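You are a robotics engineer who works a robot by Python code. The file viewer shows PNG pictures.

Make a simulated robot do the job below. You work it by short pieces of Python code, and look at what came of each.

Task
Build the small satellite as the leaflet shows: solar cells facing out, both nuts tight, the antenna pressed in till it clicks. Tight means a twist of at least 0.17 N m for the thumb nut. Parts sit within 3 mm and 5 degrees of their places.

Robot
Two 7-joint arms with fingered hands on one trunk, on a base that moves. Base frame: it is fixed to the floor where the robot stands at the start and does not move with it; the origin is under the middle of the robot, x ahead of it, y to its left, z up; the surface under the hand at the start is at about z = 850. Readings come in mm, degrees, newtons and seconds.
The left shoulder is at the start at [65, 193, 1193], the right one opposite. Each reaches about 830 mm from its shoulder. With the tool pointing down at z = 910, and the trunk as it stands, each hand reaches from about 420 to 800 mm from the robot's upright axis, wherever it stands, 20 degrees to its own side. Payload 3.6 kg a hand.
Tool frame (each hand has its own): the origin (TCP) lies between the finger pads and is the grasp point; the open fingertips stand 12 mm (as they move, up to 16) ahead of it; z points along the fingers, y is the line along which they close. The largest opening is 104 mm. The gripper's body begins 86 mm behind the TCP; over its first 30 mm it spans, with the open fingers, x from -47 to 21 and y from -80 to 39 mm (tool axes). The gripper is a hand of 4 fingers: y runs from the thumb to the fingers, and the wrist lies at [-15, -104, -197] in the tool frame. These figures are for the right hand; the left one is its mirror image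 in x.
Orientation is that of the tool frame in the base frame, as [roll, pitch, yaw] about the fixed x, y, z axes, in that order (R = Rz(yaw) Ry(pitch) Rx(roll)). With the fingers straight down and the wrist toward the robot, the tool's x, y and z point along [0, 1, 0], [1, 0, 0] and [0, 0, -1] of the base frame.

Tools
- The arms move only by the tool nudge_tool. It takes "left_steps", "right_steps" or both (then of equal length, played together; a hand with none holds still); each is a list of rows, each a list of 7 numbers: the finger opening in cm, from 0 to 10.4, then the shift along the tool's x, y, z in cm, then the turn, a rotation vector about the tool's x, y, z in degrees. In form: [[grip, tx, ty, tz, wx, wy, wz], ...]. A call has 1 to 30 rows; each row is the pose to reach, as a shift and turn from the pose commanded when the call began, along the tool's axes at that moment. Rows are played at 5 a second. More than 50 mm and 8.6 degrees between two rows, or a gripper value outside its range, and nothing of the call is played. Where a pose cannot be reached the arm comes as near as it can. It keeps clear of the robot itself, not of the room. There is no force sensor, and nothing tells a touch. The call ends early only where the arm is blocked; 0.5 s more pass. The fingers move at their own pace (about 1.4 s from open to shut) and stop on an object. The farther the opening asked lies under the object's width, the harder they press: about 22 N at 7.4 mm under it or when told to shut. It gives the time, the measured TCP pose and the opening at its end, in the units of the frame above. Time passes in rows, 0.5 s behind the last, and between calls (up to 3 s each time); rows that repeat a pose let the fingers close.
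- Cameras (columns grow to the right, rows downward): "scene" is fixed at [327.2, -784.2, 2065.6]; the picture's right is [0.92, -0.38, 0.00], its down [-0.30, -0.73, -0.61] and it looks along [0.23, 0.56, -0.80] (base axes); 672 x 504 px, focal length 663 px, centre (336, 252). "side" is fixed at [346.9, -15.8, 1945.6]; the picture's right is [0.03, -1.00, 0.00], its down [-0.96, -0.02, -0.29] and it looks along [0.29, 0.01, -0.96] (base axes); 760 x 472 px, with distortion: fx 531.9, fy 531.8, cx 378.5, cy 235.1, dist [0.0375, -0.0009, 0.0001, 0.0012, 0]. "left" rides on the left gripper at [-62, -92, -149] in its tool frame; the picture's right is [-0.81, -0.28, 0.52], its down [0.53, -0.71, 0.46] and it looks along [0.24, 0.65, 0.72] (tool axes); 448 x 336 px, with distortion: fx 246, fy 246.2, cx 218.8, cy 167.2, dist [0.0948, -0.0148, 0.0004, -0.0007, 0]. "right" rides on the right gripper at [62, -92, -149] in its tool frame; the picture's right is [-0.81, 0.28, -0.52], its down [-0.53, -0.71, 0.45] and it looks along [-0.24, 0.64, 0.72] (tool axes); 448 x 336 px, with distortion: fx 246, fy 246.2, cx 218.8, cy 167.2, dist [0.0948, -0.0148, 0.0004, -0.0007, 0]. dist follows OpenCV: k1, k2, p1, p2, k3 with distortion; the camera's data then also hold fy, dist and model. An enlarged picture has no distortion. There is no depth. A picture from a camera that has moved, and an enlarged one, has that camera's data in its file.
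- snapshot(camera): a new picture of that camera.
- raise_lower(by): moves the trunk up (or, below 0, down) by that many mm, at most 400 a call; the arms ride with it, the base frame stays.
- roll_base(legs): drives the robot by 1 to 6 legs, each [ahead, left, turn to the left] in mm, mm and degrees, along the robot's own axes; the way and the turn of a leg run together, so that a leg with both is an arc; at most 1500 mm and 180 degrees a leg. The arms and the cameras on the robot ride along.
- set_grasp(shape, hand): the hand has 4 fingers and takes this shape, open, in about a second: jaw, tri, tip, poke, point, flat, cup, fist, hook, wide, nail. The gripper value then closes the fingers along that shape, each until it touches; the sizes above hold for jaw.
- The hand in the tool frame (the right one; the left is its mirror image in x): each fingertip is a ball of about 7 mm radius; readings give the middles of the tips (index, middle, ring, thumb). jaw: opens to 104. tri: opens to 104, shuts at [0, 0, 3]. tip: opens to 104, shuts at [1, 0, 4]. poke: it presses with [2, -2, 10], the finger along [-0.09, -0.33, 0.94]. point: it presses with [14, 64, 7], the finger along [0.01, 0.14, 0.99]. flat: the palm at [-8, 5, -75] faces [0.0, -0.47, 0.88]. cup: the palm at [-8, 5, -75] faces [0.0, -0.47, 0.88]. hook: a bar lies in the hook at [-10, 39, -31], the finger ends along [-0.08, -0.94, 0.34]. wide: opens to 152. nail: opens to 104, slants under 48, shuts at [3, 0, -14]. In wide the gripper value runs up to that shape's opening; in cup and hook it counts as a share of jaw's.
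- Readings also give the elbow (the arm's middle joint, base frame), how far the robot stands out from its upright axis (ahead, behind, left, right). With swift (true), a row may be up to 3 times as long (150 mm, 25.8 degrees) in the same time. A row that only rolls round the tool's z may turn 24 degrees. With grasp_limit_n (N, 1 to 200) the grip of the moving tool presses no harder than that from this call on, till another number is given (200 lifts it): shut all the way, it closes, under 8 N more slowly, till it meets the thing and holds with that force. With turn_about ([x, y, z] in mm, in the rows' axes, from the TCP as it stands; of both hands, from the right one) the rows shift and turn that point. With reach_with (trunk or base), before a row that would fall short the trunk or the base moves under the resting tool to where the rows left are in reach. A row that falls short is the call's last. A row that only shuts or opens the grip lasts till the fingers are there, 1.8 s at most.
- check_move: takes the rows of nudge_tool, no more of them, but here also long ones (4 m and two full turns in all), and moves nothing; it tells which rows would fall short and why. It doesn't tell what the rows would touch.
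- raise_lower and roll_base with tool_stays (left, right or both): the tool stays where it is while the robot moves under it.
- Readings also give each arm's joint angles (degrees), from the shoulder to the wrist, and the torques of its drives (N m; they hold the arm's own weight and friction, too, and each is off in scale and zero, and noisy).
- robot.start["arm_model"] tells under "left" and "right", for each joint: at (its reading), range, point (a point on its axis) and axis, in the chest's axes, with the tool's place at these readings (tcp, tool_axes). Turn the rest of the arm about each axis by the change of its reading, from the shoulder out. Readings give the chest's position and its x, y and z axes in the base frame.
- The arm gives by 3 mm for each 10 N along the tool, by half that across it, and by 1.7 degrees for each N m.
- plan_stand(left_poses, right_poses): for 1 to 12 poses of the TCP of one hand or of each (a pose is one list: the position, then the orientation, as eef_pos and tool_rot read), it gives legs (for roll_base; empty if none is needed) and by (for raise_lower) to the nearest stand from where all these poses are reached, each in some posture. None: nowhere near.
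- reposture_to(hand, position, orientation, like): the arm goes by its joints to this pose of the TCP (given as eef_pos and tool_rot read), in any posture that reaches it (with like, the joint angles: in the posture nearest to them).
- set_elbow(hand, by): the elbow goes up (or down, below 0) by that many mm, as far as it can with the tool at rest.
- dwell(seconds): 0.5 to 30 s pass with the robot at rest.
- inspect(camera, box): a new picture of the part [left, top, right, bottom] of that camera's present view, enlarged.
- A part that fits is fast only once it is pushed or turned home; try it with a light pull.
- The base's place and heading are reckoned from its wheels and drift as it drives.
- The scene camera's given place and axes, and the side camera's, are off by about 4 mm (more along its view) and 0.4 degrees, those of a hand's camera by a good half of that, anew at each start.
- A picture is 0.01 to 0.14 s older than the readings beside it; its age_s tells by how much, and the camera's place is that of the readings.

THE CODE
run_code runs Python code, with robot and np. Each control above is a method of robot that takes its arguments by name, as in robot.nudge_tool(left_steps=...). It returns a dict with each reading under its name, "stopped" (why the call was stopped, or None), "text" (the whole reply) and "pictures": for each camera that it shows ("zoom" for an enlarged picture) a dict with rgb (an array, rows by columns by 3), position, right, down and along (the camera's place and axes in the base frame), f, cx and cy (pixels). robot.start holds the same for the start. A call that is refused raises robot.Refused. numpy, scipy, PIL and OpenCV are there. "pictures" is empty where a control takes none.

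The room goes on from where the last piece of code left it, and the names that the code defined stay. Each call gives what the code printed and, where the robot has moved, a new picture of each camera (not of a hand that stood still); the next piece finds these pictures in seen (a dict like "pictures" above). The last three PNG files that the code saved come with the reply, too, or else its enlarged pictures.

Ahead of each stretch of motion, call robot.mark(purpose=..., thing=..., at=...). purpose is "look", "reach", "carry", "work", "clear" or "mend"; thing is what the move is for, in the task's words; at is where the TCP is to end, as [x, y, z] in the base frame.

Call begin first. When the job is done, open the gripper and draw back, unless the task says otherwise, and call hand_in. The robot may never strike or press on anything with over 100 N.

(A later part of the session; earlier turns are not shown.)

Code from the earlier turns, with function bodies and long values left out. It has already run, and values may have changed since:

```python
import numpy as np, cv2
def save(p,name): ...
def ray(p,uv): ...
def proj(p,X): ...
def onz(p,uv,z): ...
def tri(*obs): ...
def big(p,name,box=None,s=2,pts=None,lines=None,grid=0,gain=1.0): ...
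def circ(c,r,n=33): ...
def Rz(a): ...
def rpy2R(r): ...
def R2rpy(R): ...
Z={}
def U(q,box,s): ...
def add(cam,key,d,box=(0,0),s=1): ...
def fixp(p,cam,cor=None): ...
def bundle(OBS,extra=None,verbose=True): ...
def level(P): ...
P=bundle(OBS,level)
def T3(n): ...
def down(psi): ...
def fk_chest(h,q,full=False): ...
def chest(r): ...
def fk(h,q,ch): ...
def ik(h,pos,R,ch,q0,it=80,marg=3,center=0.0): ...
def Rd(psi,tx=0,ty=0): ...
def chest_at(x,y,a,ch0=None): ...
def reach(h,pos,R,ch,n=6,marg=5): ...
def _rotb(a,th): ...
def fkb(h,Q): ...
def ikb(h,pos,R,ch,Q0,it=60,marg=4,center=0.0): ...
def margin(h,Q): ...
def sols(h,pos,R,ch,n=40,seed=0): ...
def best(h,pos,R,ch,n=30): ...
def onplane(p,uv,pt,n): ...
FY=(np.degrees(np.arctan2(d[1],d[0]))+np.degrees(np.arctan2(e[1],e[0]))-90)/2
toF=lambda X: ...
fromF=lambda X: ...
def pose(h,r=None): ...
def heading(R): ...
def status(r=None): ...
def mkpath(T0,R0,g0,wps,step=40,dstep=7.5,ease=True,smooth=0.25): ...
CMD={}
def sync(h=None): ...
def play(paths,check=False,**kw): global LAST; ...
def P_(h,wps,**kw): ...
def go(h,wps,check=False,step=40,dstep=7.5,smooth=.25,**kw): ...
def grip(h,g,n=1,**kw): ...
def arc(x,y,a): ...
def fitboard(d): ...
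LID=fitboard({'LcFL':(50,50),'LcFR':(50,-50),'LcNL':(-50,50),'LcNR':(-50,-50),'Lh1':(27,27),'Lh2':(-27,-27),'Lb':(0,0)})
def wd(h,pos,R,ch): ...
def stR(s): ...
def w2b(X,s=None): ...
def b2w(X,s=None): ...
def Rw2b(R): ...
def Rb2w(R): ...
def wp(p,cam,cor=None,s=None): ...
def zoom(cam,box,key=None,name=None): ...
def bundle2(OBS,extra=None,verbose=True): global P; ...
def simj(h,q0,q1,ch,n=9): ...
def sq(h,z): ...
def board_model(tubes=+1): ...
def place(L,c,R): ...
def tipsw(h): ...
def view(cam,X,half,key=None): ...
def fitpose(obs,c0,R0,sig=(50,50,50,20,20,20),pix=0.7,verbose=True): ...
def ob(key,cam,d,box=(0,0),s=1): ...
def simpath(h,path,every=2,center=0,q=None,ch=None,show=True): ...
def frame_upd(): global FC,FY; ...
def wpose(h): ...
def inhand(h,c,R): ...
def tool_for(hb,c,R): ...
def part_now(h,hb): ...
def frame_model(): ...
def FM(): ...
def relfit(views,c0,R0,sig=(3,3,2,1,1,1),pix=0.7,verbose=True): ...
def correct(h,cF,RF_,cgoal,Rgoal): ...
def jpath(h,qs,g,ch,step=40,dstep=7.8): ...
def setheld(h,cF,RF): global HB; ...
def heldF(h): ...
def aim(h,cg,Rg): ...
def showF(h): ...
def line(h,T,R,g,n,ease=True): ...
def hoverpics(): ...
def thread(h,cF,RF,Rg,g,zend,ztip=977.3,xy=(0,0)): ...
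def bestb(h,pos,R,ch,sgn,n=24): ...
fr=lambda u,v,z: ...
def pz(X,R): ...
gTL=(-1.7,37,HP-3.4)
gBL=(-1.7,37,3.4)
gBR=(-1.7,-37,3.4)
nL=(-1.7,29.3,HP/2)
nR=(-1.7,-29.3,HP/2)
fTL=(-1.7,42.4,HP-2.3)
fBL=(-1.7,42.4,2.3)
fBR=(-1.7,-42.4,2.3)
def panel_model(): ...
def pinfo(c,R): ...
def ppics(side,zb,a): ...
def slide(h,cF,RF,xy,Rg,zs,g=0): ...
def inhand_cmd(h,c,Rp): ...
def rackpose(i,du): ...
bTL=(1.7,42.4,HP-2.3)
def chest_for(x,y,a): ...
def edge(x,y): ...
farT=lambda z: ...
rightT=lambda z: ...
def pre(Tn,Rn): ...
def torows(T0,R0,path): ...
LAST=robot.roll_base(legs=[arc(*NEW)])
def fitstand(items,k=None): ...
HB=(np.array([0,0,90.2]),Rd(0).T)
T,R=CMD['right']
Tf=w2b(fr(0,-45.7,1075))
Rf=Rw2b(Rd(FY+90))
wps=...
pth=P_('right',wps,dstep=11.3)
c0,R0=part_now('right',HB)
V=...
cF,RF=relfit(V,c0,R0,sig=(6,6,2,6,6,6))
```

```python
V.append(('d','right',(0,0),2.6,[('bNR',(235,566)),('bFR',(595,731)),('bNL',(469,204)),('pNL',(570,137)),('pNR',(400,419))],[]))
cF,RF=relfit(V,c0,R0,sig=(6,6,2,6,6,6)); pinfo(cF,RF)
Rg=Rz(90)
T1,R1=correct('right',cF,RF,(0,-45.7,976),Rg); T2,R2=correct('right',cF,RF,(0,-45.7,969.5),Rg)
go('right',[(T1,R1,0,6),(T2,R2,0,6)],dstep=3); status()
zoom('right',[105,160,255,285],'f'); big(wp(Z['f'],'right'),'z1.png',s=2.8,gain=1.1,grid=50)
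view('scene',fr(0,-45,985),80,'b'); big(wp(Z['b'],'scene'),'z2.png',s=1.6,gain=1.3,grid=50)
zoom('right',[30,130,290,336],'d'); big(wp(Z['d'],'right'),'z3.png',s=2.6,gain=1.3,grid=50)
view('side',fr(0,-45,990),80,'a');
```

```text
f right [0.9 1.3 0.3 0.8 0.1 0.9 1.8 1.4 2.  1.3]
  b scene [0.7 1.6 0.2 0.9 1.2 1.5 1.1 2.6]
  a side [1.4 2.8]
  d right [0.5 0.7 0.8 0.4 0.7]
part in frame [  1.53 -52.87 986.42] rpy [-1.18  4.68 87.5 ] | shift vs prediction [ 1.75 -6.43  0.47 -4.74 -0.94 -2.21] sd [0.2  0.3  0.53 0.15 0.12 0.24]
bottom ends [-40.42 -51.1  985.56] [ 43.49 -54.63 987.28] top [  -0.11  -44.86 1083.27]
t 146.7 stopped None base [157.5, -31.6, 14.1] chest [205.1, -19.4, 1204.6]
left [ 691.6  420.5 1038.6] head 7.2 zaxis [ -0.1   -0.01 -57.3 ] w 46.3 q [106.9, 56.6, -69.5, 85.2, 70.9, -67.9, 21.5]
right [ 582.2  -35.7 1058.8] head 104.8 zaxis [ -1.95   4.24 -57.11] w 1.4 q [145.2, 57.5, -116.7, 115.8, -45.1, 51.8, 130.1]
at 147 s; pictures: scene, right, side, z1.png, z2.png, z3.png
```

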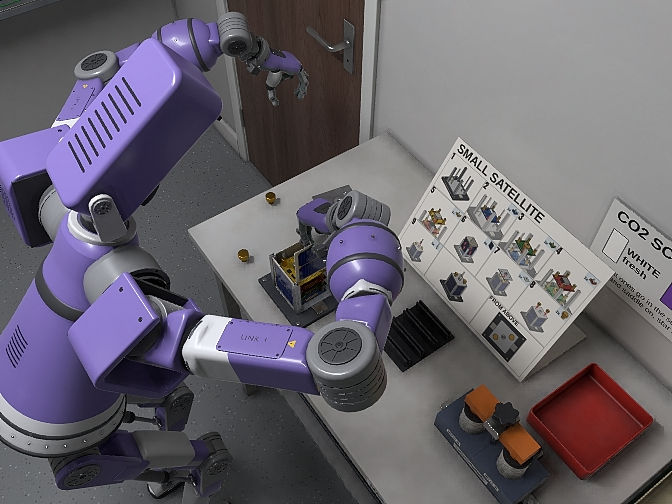

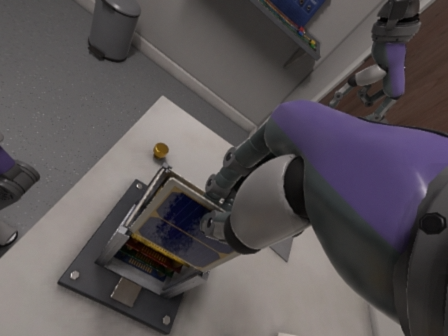

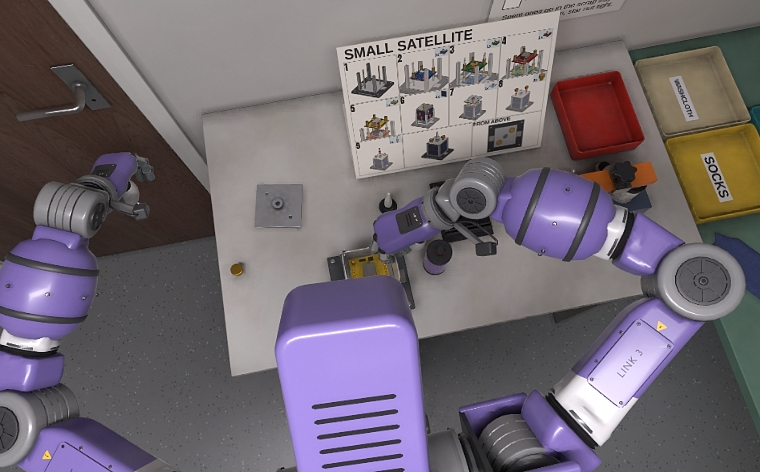

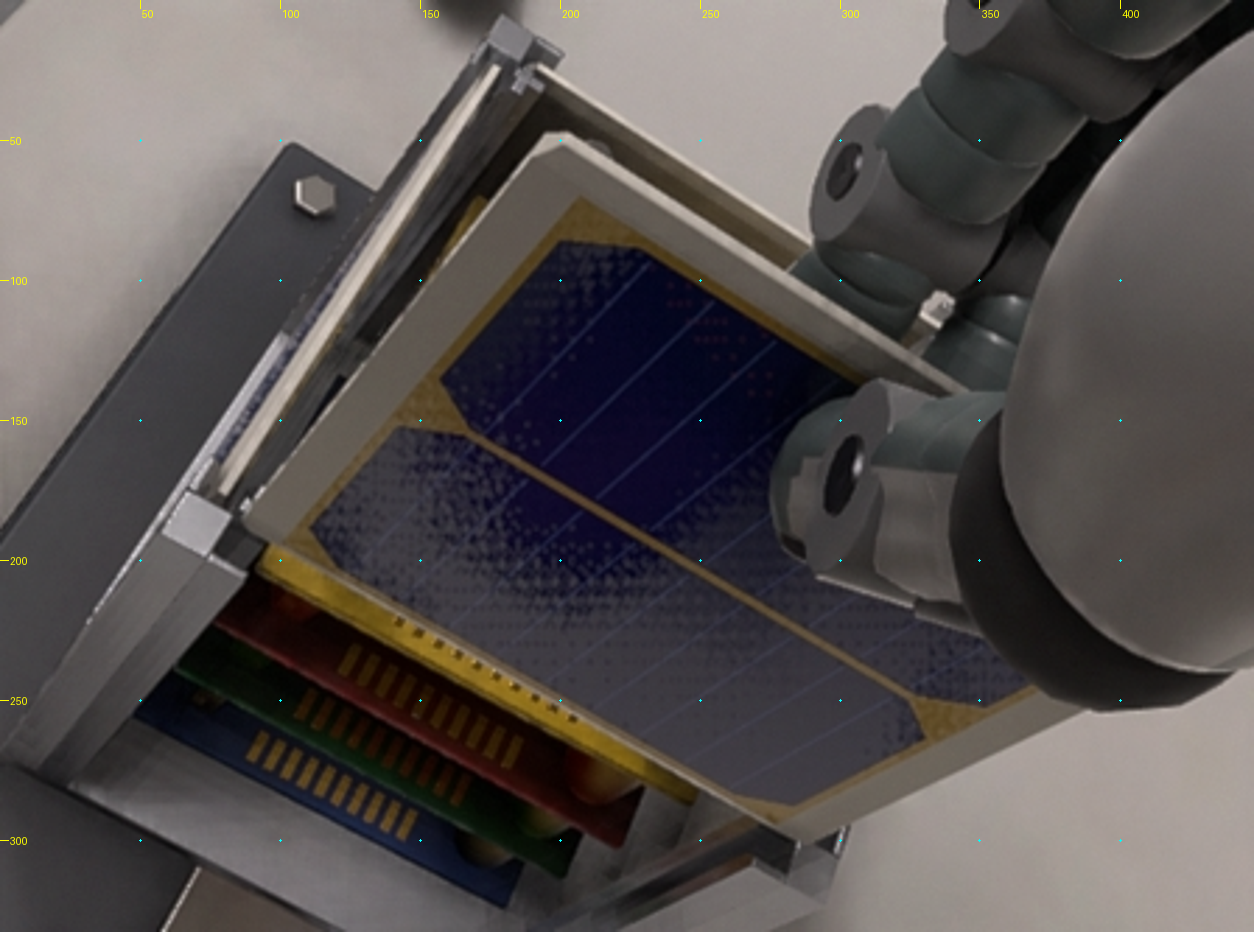

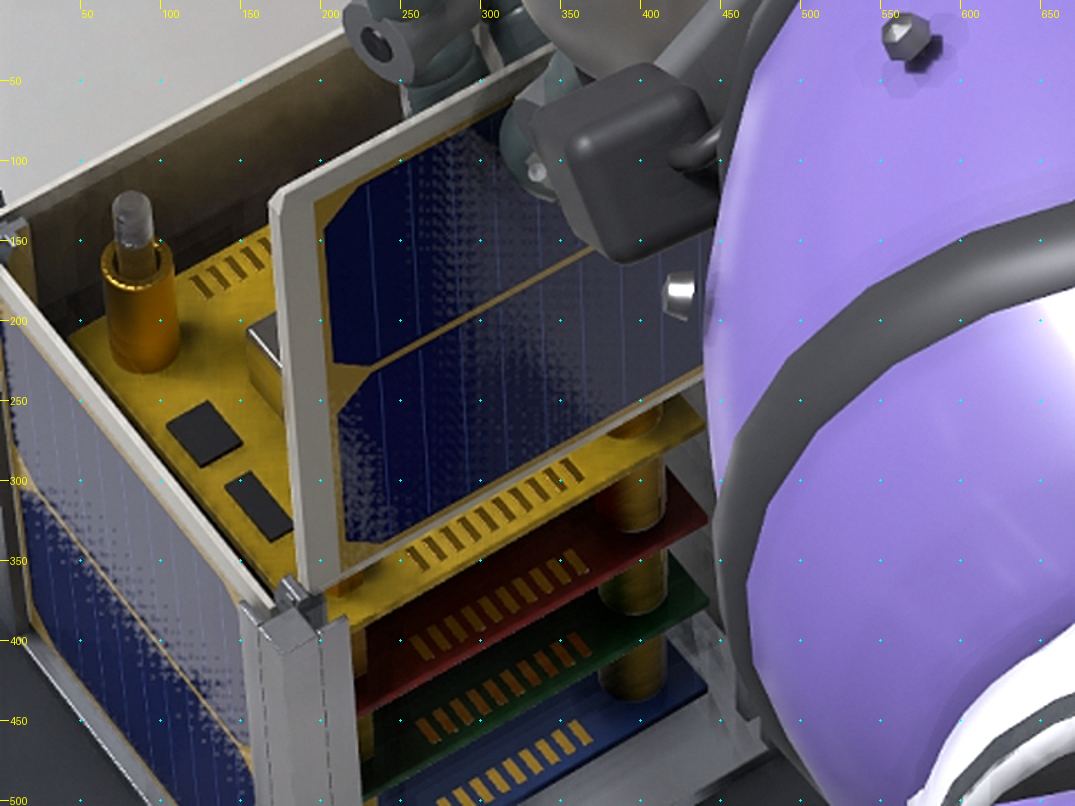

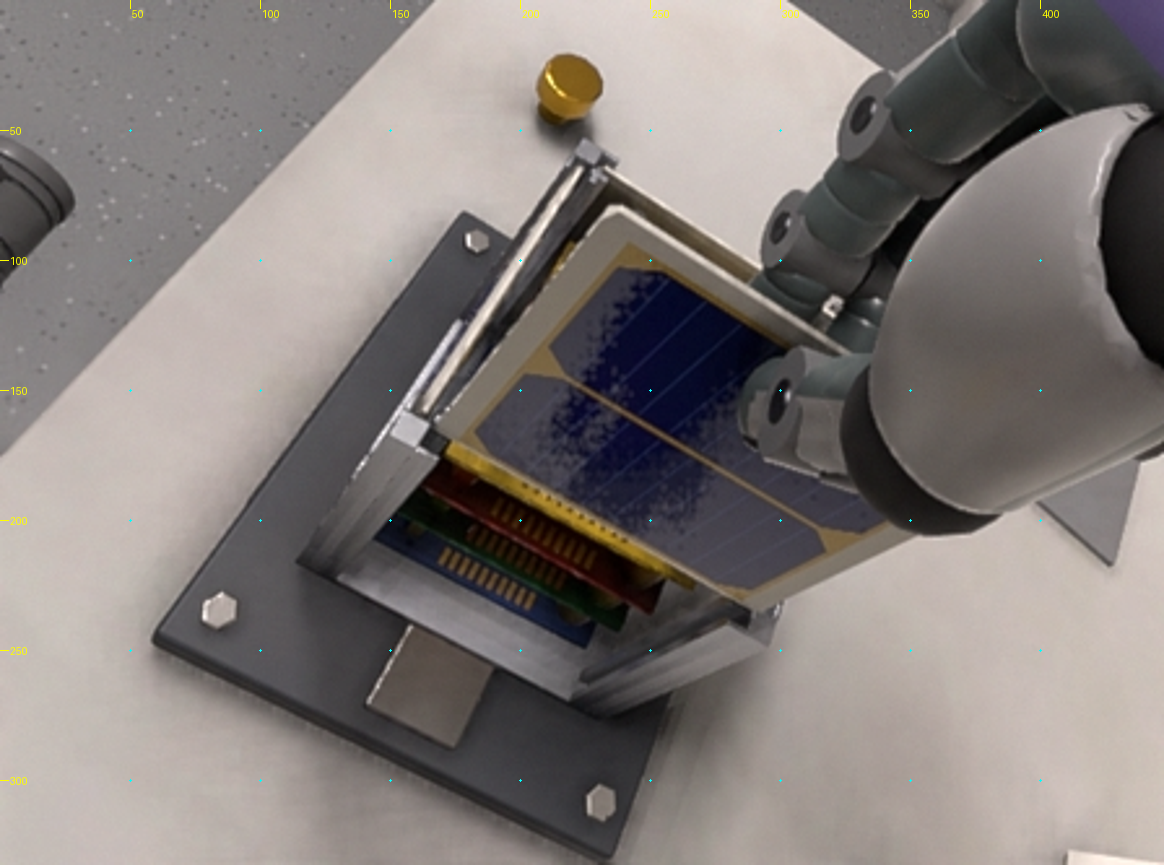

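```python
V=[('f','right',(0,0),2.8,[('pNR',(197,523)),('pNL',(510,41)),('bNL',(315,195)),('pFR',(812,873))],[(gTL,(580,197)),(gBL,(283,541)),(nL,(471,435)),(nR,(916,697)),(fBL,(243,526)),(fBR,(804,839)),(gBR,(782,822))]),
   ('b','scene',(0,0),1.6,[('pNR',(287,631)),('rB',(131,202))],[(gTL,(313,203)),(gBL,(343,571)),(nL,(375,368)),(fTL,(279,214)),(fBL,(311,586))]),
   ('d','right',(0,0),2.6,[('bNR',(219,610)),('bFR',(601,802)),('bNL',(477,241)),('pNL',(589,153)),('pNR',(410,430))],[])]
cF,RF=relfit(V,fr(0,-45.7,969.5),Rz(FY)@Rg,sig=(2,2,2,1.5,1.5,1.5)); pinfo(cF,RF)
L=place(panel_model(),fr(*cF),Rz(FY)@RF)
big(wp(Z['a'],'side'),'z3.png',s=1.6,gain=1.2,grid=50,lines=L+FM())
```

```text
f right [0.6 0.3 0.4 1.  0.4 0.8 0.7 1.1 0.6 3.  0.4]
  b scene [0.5 0.7 0.1 1.  1.9 1.5 3.4]
  d right [0.5 0.2 0.3 0.2 0.3]
part in frame [  0.04 -45.32 970.53] rpy [-0.16 -0.01 90.22] | shift vs prediction [ 0.04  0.38  1.03  0.01 -0.16  0.22] sd [0.23 0.37 0.68 0.14 0.11 0.22]
bottom ends [-41.96 -45.48 970.41] [ 42.04 -45.17 970.64] top [  -0.22  -45.35 1067.73]
at 147 s; pictures: z3.png
```

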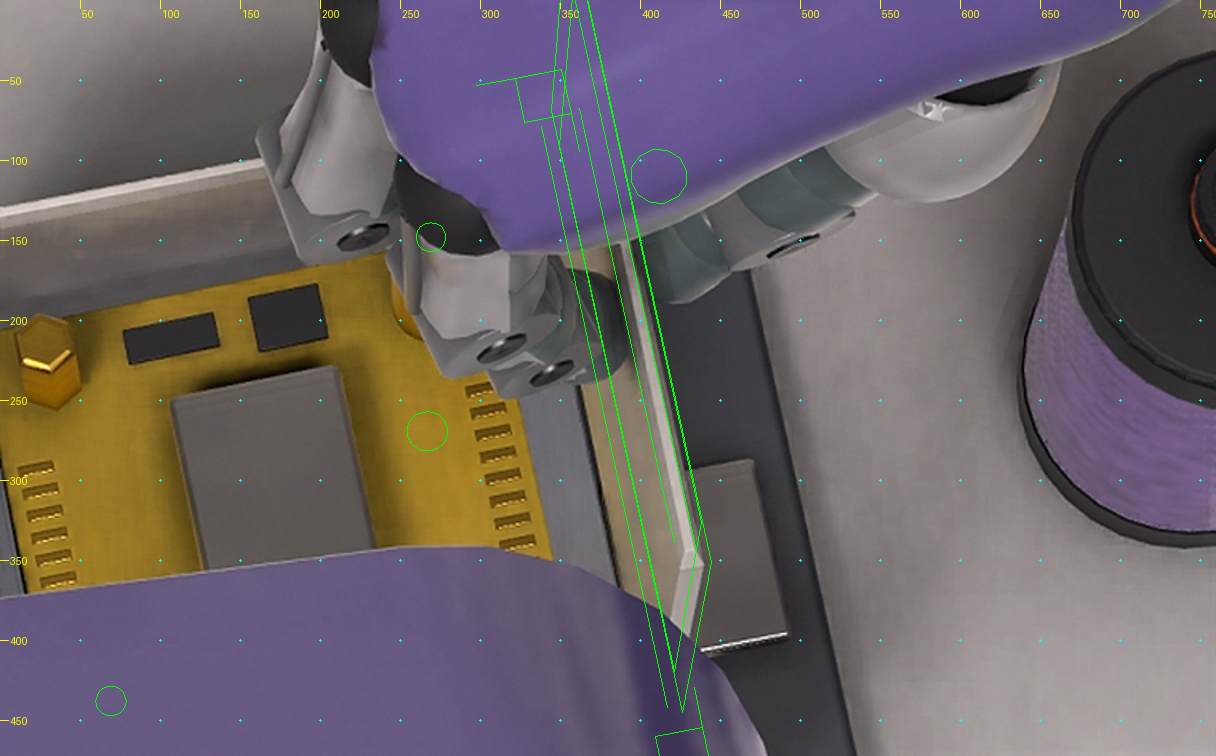

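```python
V.append(('a','side',(0,0),1.6,[],[(bTL,(680,567)),(fTL,(703,563))]))
cF,RF=relfit(V,fr(0,-45.7,969.5),Rz(FY)@Rg,sig=(2,2,2,1.5,1.5,1.5)); pinfo(cF,RF)
if abs(cF[1]+45.7)<1.2:
    w=[(*correct('right',cF,RF,(0,-45.7,z),Rg),0,st) for z,st in((967.5,3),(961,3),(949,6))]
    go('right',w); status(); print(CMD['right'][0],LAST['right_fingertips'])
    zoom('right',[105,160,255,300],'f'); big(wp(Z['f'],'right'),'z1.png',s=2.4,gain=1.1,grid=50)
    view('scene',fr(0,-45,975),80,'b'); big(wp(Z['b'],'scene'),'z2.png',s=1.4,gain=1.3,grid=50)
```

```text
f right [0.7 0.4 0.4 0.9 0.5 0.9 0.7 1.4 0.5 2.9 0.5]
  b scene [0.5 0.7 0.2 0.9 1.9 1.3 3.5]
  d right [0.4 0.2 0.3 0.3 0.3]
  a side [1.2 1.8]
part in frame [  0.2  -45.05 969.95] rpy [-0.13  0.06 90.18] | shift vs prediction [ 0.2   0.65  0.45 -0.06 -0.13  0.18] sd [0.19 0.28 0.47 0.13 0.1  0.22]
bottom ends [-41.8  -45.18 969.86] [ 42.2  -44.92 970.04] top [  -0.02  -44.95 1067.15]
t 148.5 stopped None base [157.5, -31.6, 14.1] chest [205.1, -19.5, 1204.6]
left [ 691.6  420.5 1038.6] head 7.2 zaxis [ -0.1   -0.01 -57.3 ] w 46.3 q [106.9, 56.6, -69.5, 85.2, 70.9, -67.9, 21.4]
right [ 583.3  -37.7 1038.8] head 104.8 zaxis [ -1.95   4.24 -57.11] w 1.4 q [142.8, 57.6, -117.7, 116.1, -46.7, 49.7, 128.8]
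[ 582.69  -36.15 1037.69] [[7.8, 7.5, 4.9], [-8.0, 5.8, 2.6], [-26.0, -3.5, -65.3], [0.1, -7.6, 2.3]]
at 149 s; pictures: scene, right, side, z1.png, z2.png
```

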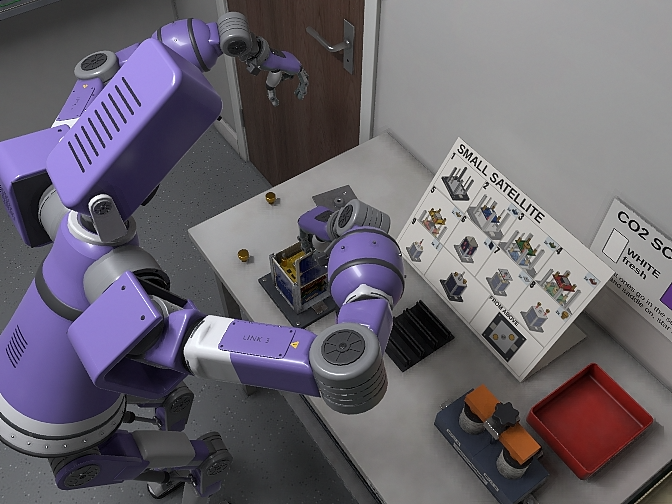

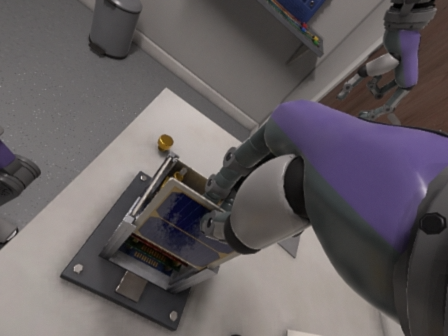

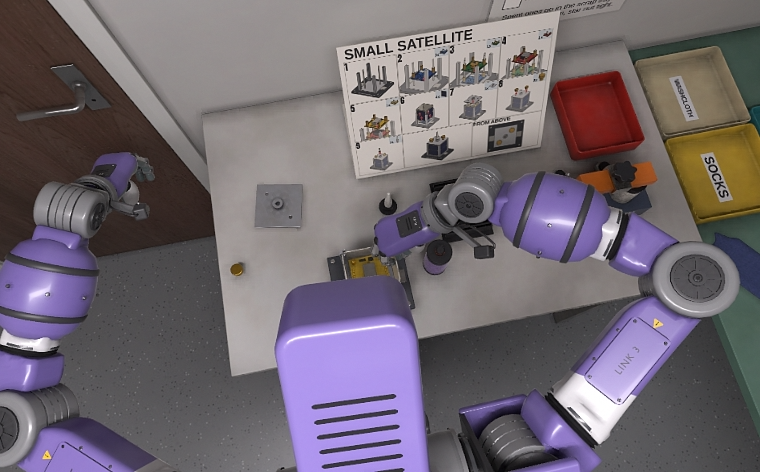

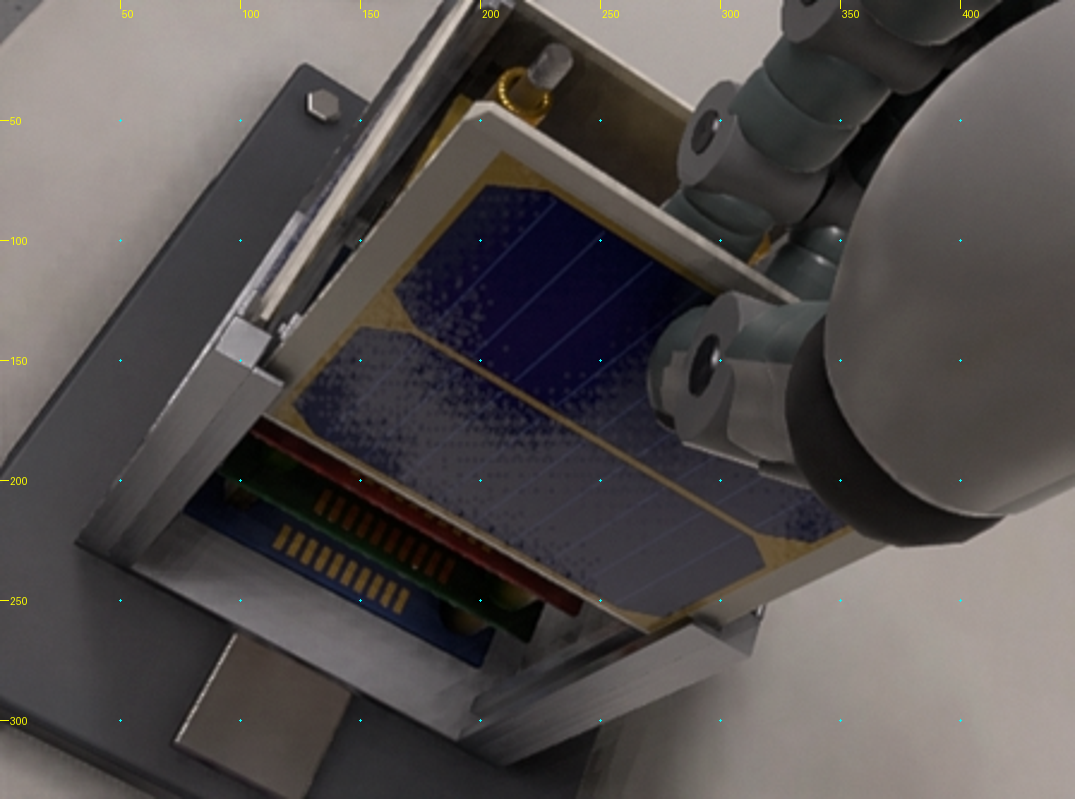

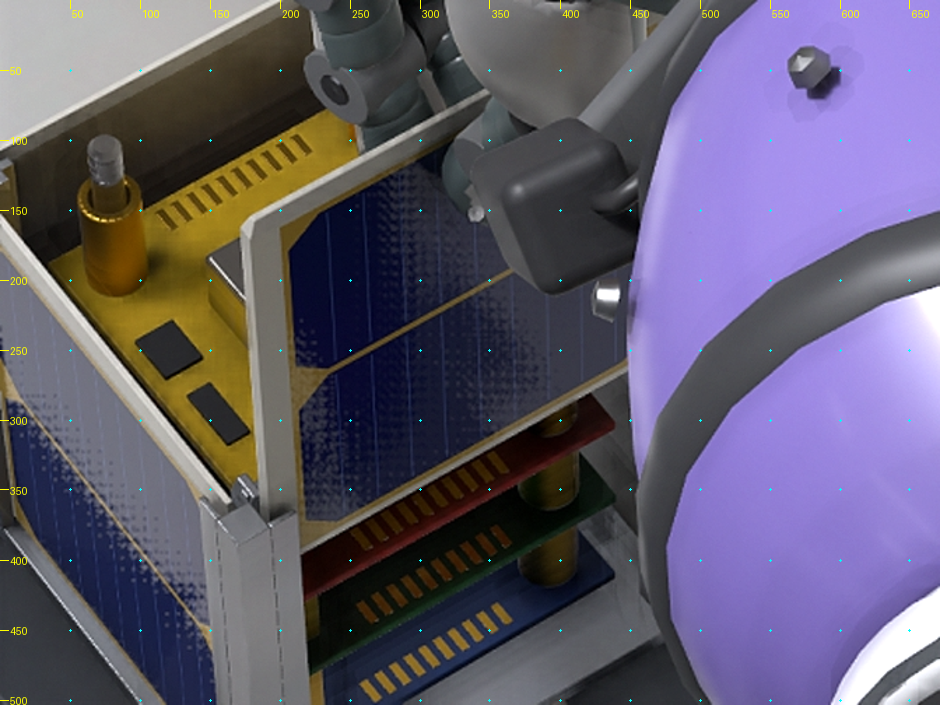

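```python
T,R=CMD['right']
go('right',[(T-[0,0,66],R,0,15),(T-[0,0,82],R,0,7)]); status(); print(LAST['right_fingertips'],CMD['right'][0])
zoom('right',[90,140,280,320],'f'); big(wp(Z['f'],'right'),'z1.png',s=2.0,gain=1.1)
view('scene',fr(0,-45,930),90,'b'); big(wp(Z['b'],'scene'),'z2.png',s=1.4,gain=1.3)
```

```text
t 150.4 stopped None base [157.5, -31.6, 14.1] chest [205.0, -19.4, 1204.7]
left [ 691.6  420.5 1038.7] head 7.2 zaxis [ -0.1   -0.01 -57.3 ] w 46.3 q [106.9, 56.6, -69.5, 85.2, 70.9, -67.9, 21.5]
right [582.1 -37.4 956.6] head 104.8 zaxis [ -1.95   4.24 -57.11] w 1.0 q [132.6, 56.5, -121.0, 115.6, -52.5, 40.9, 124.2]
[[9.6, 6.0, 2.7], [-8.0, 5.8, 2.6], [-26.0, -3.5, -65.3], [0.8, -7.0, 2.6]] [582.69 -36.15 955.69]
at 150 s; pictures: scene, right, side, z1.png, z2.png
```

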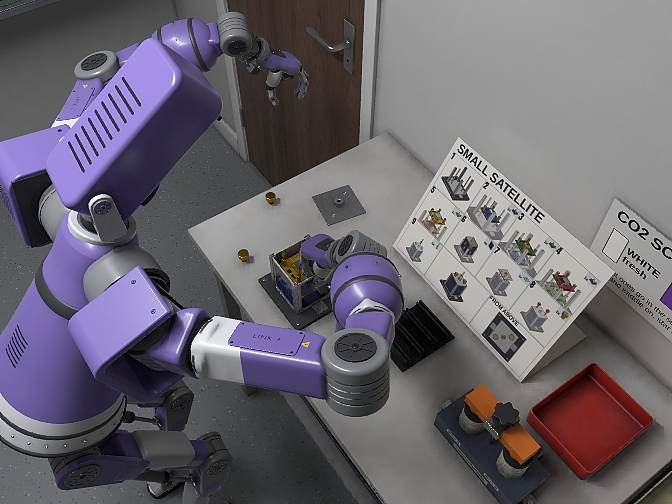

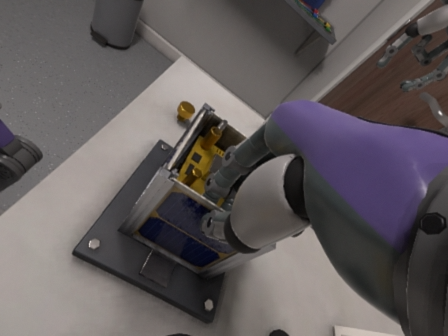

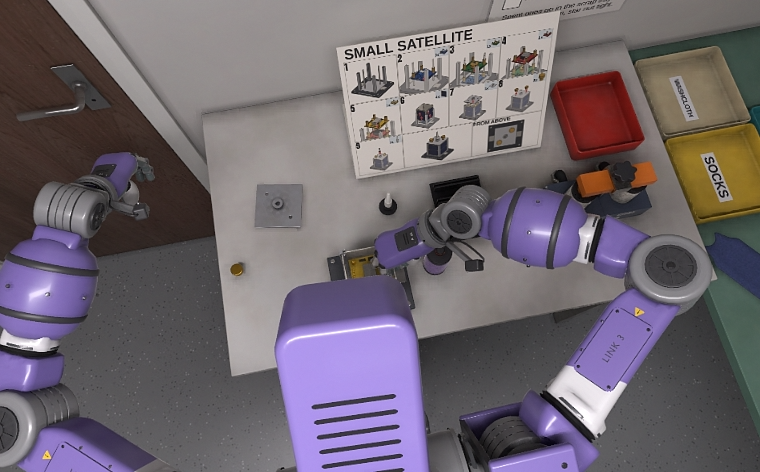

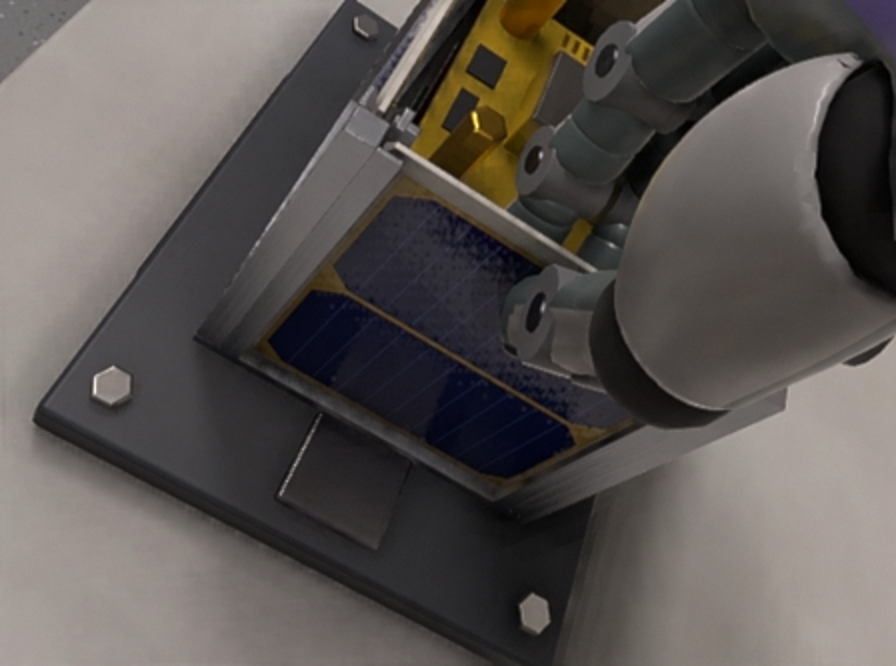

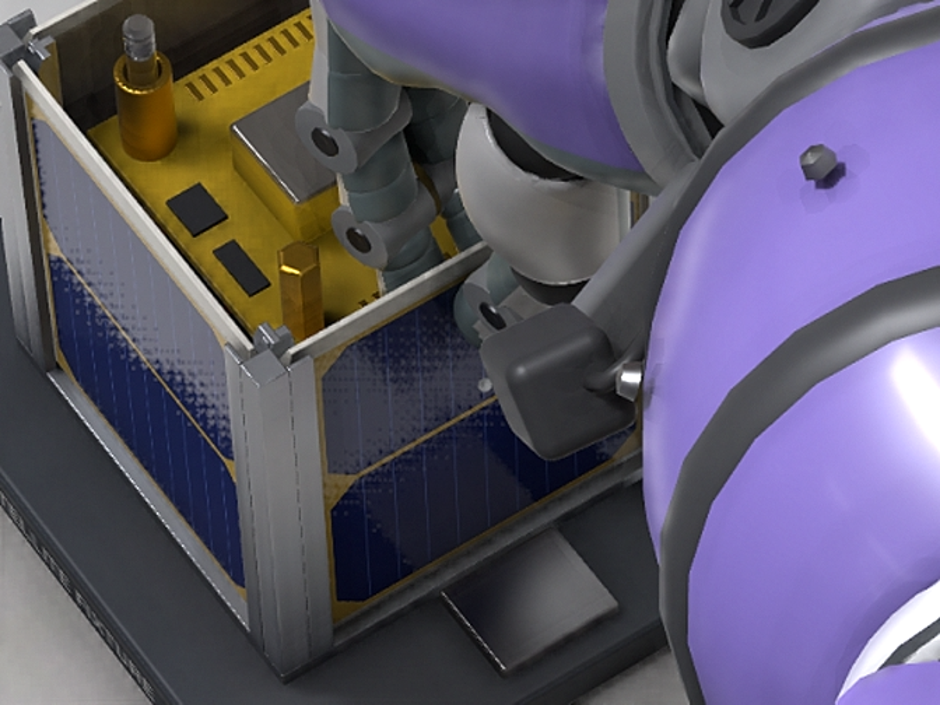

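```python
def lid_model():
    L=[sq(50,3),sq(50,0),circ([0,0,15.5],11),circ([0,0,3],11),circ([0,0,15.5],4)]
    for s in(1,-1): L.append(circ([27*s,27*s,3],4))
    return L
cL=np.r_[LID[0],850.3]; RLd=Rz(LID[1])
view('side',cL,95,'a'); view('scene',cL,110,'b')
big(wp(Z['a'],'side'),'z1.png',s=1.6,grid=50,gain=1.1,lines=place(lid_model(),cL,RLd))
big(wp(Z['b'],'scene'),'z2.png',s=1.6,grid=50,gain=1.1,lines=place(lid_model(),cL,RLd))
zoom('side',[335,10,565,180],'leaf'); big(Z['leaf'],'z3.png',s=1.6)
```

```text
at 150 s; pictures: z1.png, z2.png, z3.png
```

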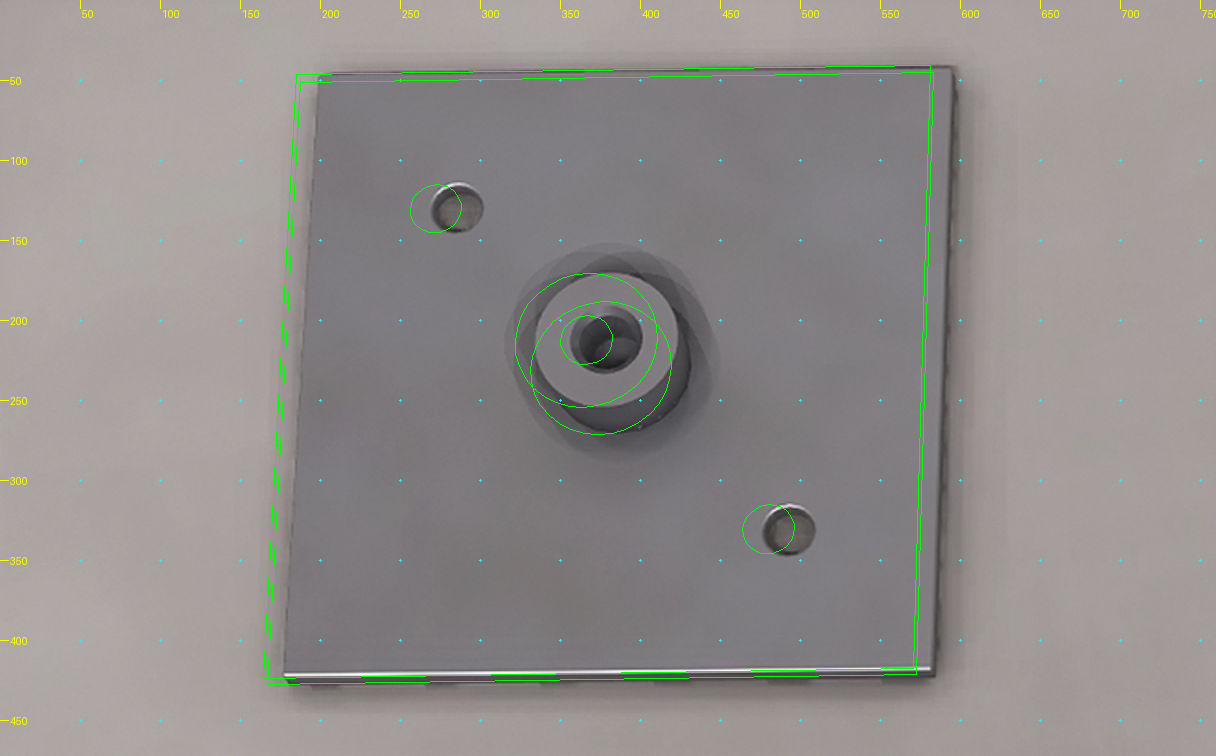

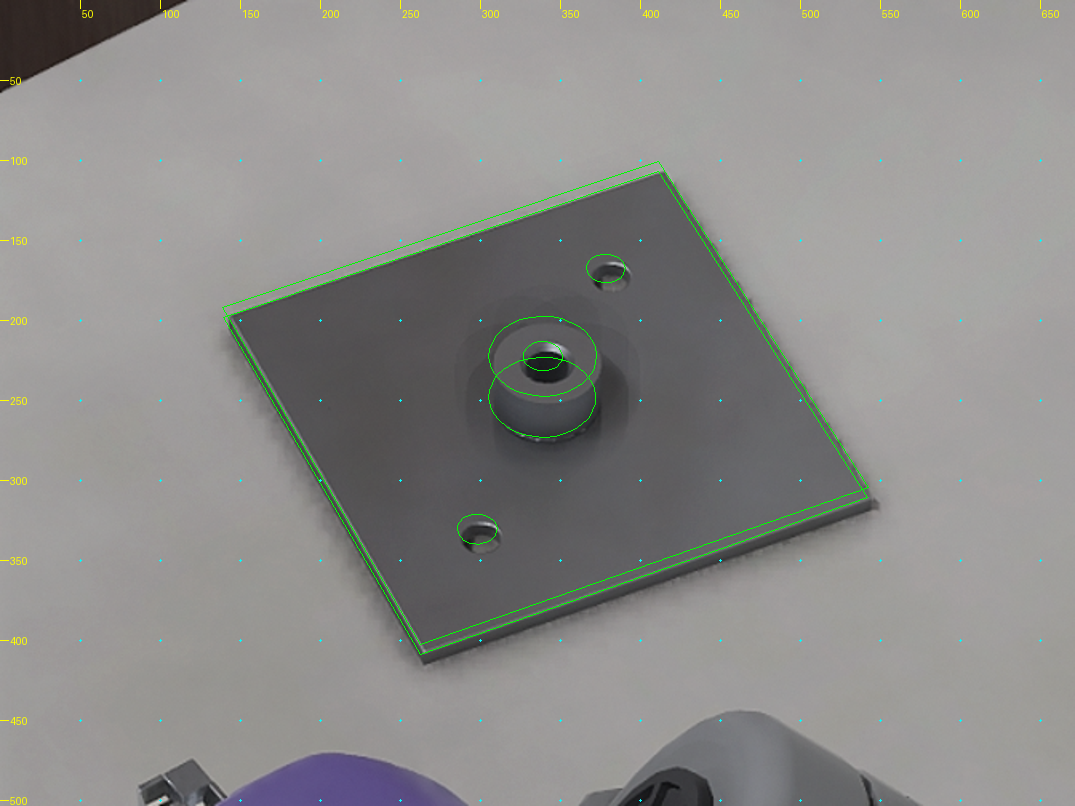

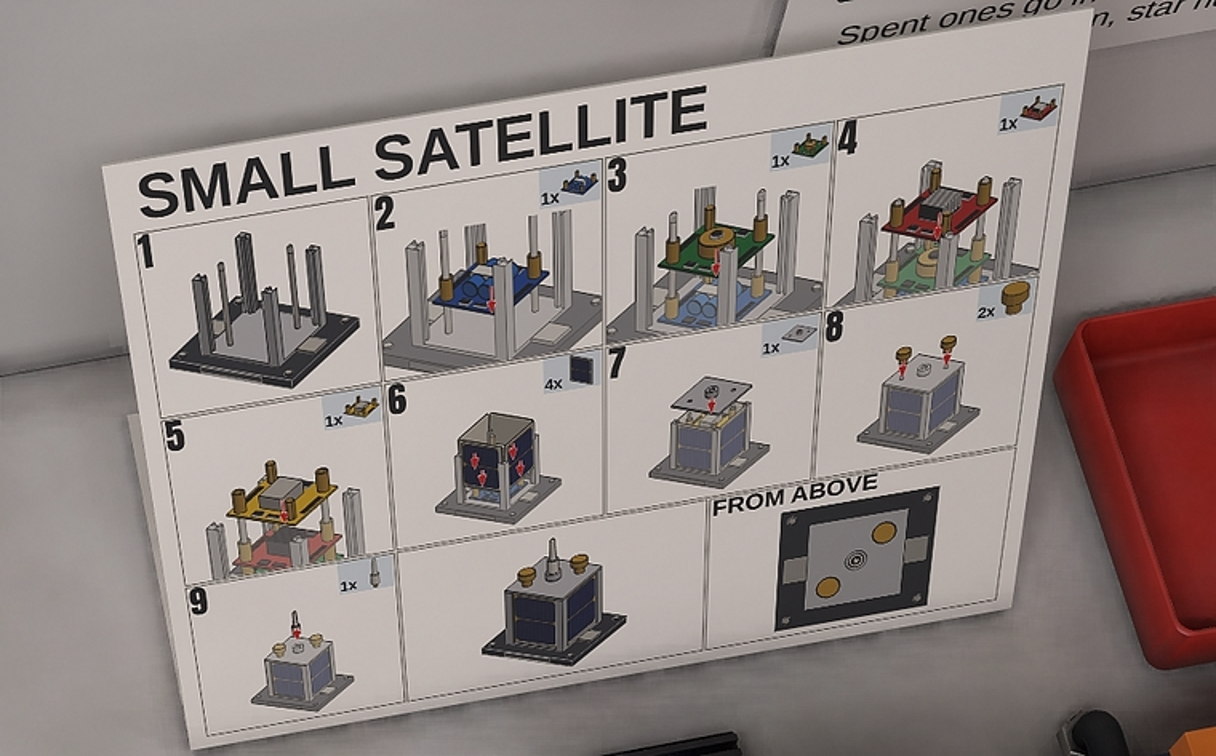

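```python
o=ob('a','side',[((27,27,3),(457,207)),((-27,-27,3),(789,529)),((0,0,15.5),(607,340)),((50,50,3),(318,73)),((50,-50,3),(953,67)),((-50,50,3),(284,674)),((-50,-50,3),(932,668))],s=1.6)
o+=ob('b','scene',[((27,27,3),(610,277)),((-27,-27,3),(481,538)),((0,0,15.5),(547,362)),((50,50,3),(663,171)),((-50,50,3),(228,316)),((-50,-50,3),(425,654)),((50,-50,3),(874,499))],s=1.6)
cL,RLd=fitpose(o,cL,RLd,sig=(10,10,1.5,.1,.1,5))
ch=chest(LAST)
for a in(0,15,30): print(a,bestb('left',cL+[0,0,15],Rd(a),ch,-1),bestb('left',fr(0,0,980),Rd(a-79.5),ch,-1))
for nm,pos in(('ant',P['ant']-[0,0,25]),('ctr',fr(0,0,1010)),('ctrhi',fr(0,0,1050))):
    print(nm,[(a,bestb('right',pos,Rd(a),ch,1)[0]) for a in(103,120,140,160)])
view('side',P['ant']-[0,0,35],45,'a'); view('scene',P['ant']-[0,0,35],70,'b')
big(wp(Z['a'],'side'),'z1.png',s=1.3,grid=50,gain=1.1); big(wp(Z['b'],'scene'),'z2.png',s=1.6,grid=50,gain=1.1)
```

```text
fit [741.86 210.6  851.31] rpy [0.   0.08 2.02] res px [0.4 0.4 0.3 0.1 0.6 2.  1.1 1.2 0.7 1.8 1.5 0.5 0.6 0.9] sd [0.09 0.09 0.2  0.08 0.08 0.06]
0 (56, array([ 99.96,  33.41, -90.4 ,  84.71,  49.53, -52.8 ,  50.29])) (35, array([108.81,  28.53, -85.16, 108.36,  94.65, -57.57, -16.66]))
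15 (52, array([100.84,  30.53, -92.08,  85.54,  42.88, -62.35,  69.29])) (29, array([113.89,  30.23, -91.36, 114.8 ,  82.88, -51.85,   7.85]))
30 (43, array([102.24,  26.4 , -94.19,  83.69,  41.24, -71.9 ,  84.81])) (23, array([113.59,  30.01, -91.26, 120.09,  68.32, -56.44,  32.58]))
ant [(103, 51), (120, 39), (140, 23), (160, -1)]
ctr [(103, 24), (120, 33), (140, 42), (160, 30)]
ctrhi [(103, 23), (120, 34), (140, 38), (160, 27)]
at 150 s; pictures: z1.png, z2.png
```

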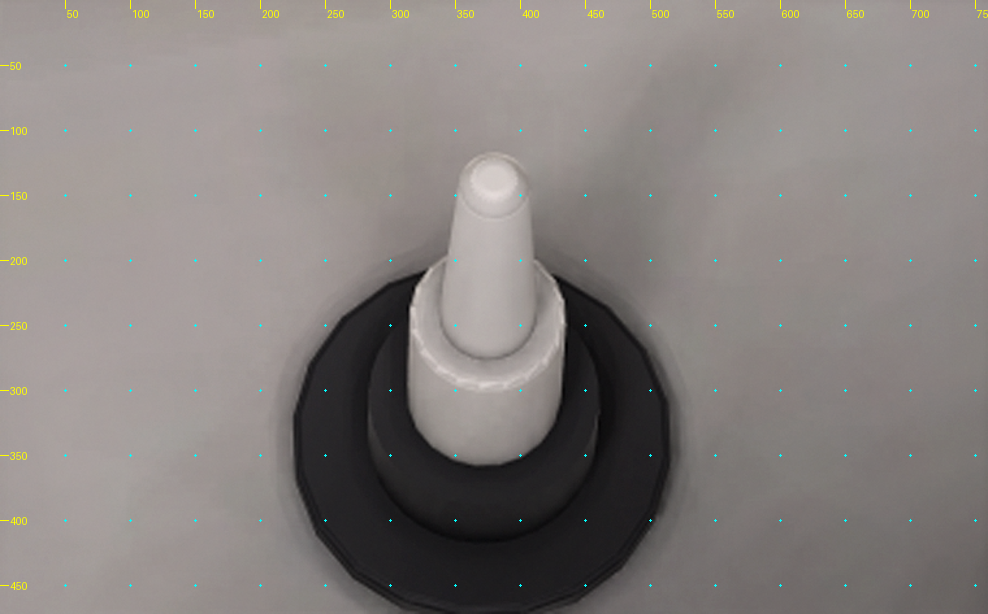

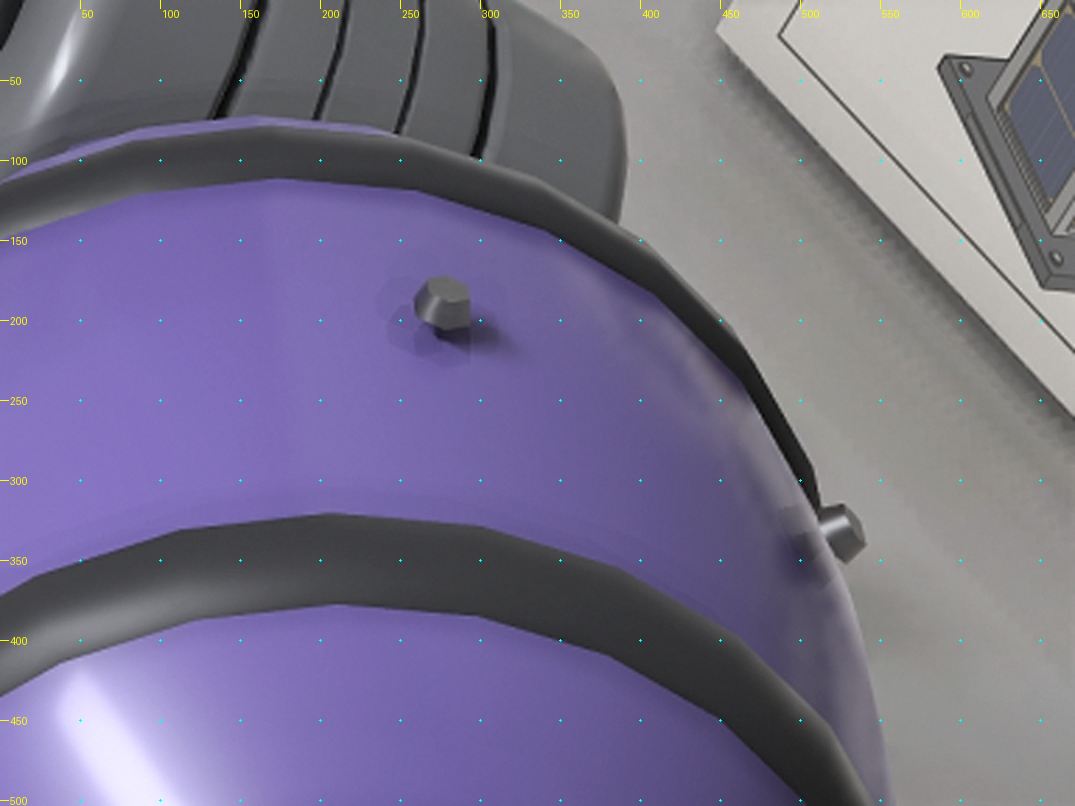

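```python
T,R=CMD['right']
park=np.array([712,-140,1005.]); Rpk=Rd(108)
robot.mark(purpose="clear", thing="solar panel", at=list(map(float,T+[0,0,55])))
grip('right',1.2)
pr=P_('right',[(T+[0,0,30],R,1.2,22),(T+[0,0,55],R,1.2,30),(park,Rpk,2.8)])
hovL=w2b(cL+[0,0,42]); RLh=Rw2b(Rd(5))
pl=P_('left',[(hovL+[-5,25,45],RLh,3.8),(hovL,RLh,3.7,25)])
r=play({'left':pl,'right':pr},check=True)
if 'every row is in reach' in r['text']:
    robot.mark(purpose="reach", thing="lid", at=list(map(float,w2b(cL+[0,0,15]))))
    play({'left':pl,'right':pr}); status()
    tw=tipsw('left'); print(tw-cL)
    view('left',cL+[0,0,10],95,'c'); big(wp(Z['c'],'left'),'z1.png',s=2.4,grid=50,lines=place(lid_model(),cL,RLd),pts=tw)
    view('scene',cL+[0,0,20],80,'b'); big(wp(Z['b'],'scene'),'z2.png',s=1.4,grid=50,lines=place(lid_model(),cL,RLd),pts=tw)
    view('right',fr(0,0,940),110,'d'); big(wp(Z['d'],'right'),'z3.png',s=2.4,grid=50,lines=FM())
```

```text
9 rows: every row is in reach
left fingertips at the last pose, as now bent (base frame): [[770.0, 208.0, 889.0], [768.0, 225.0, 889.0], [730.0, 238.0, 948.0], [708.0, 211.0, 890.0]]
right fingertips at the last pose, as now bent (base frame): [[699.0, -133.0, 1001.0], [715.0, -126.0, 1001.0], [737.0, -140.0, 1061.0], [716.0, -155.0, 1002.0]]
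t 154.2 stopped None base [157.5, -31.6, 14.1] chest [205.9, -19.1, 1202.9]
left [739.1 213.7 892.4] head 5.4 zaxis [  0.1    0.01 -57.3 ] w 38.0 q [94.7, 33.6, -78.0, 88.3, 44.6, -63.9, 51.2]
right [ 710.8 -141.1 1005.7] head 107.9 zaxis [ -0.03   0.41 -57.3 ] w 28.7 q [132.7, 55.6, -114.5, 82.4, -42.0, 70.8, 100.6]
[[ 24.55  -6.72  37.47]
 [ 23.58  11.07  39.28]
 [-10.6   23.11  97.02]
 [-28.15  -2.8   38.67]]
at 154 s; pictures: scene, right, left, side, z1.png, z2.png, z3.png
```

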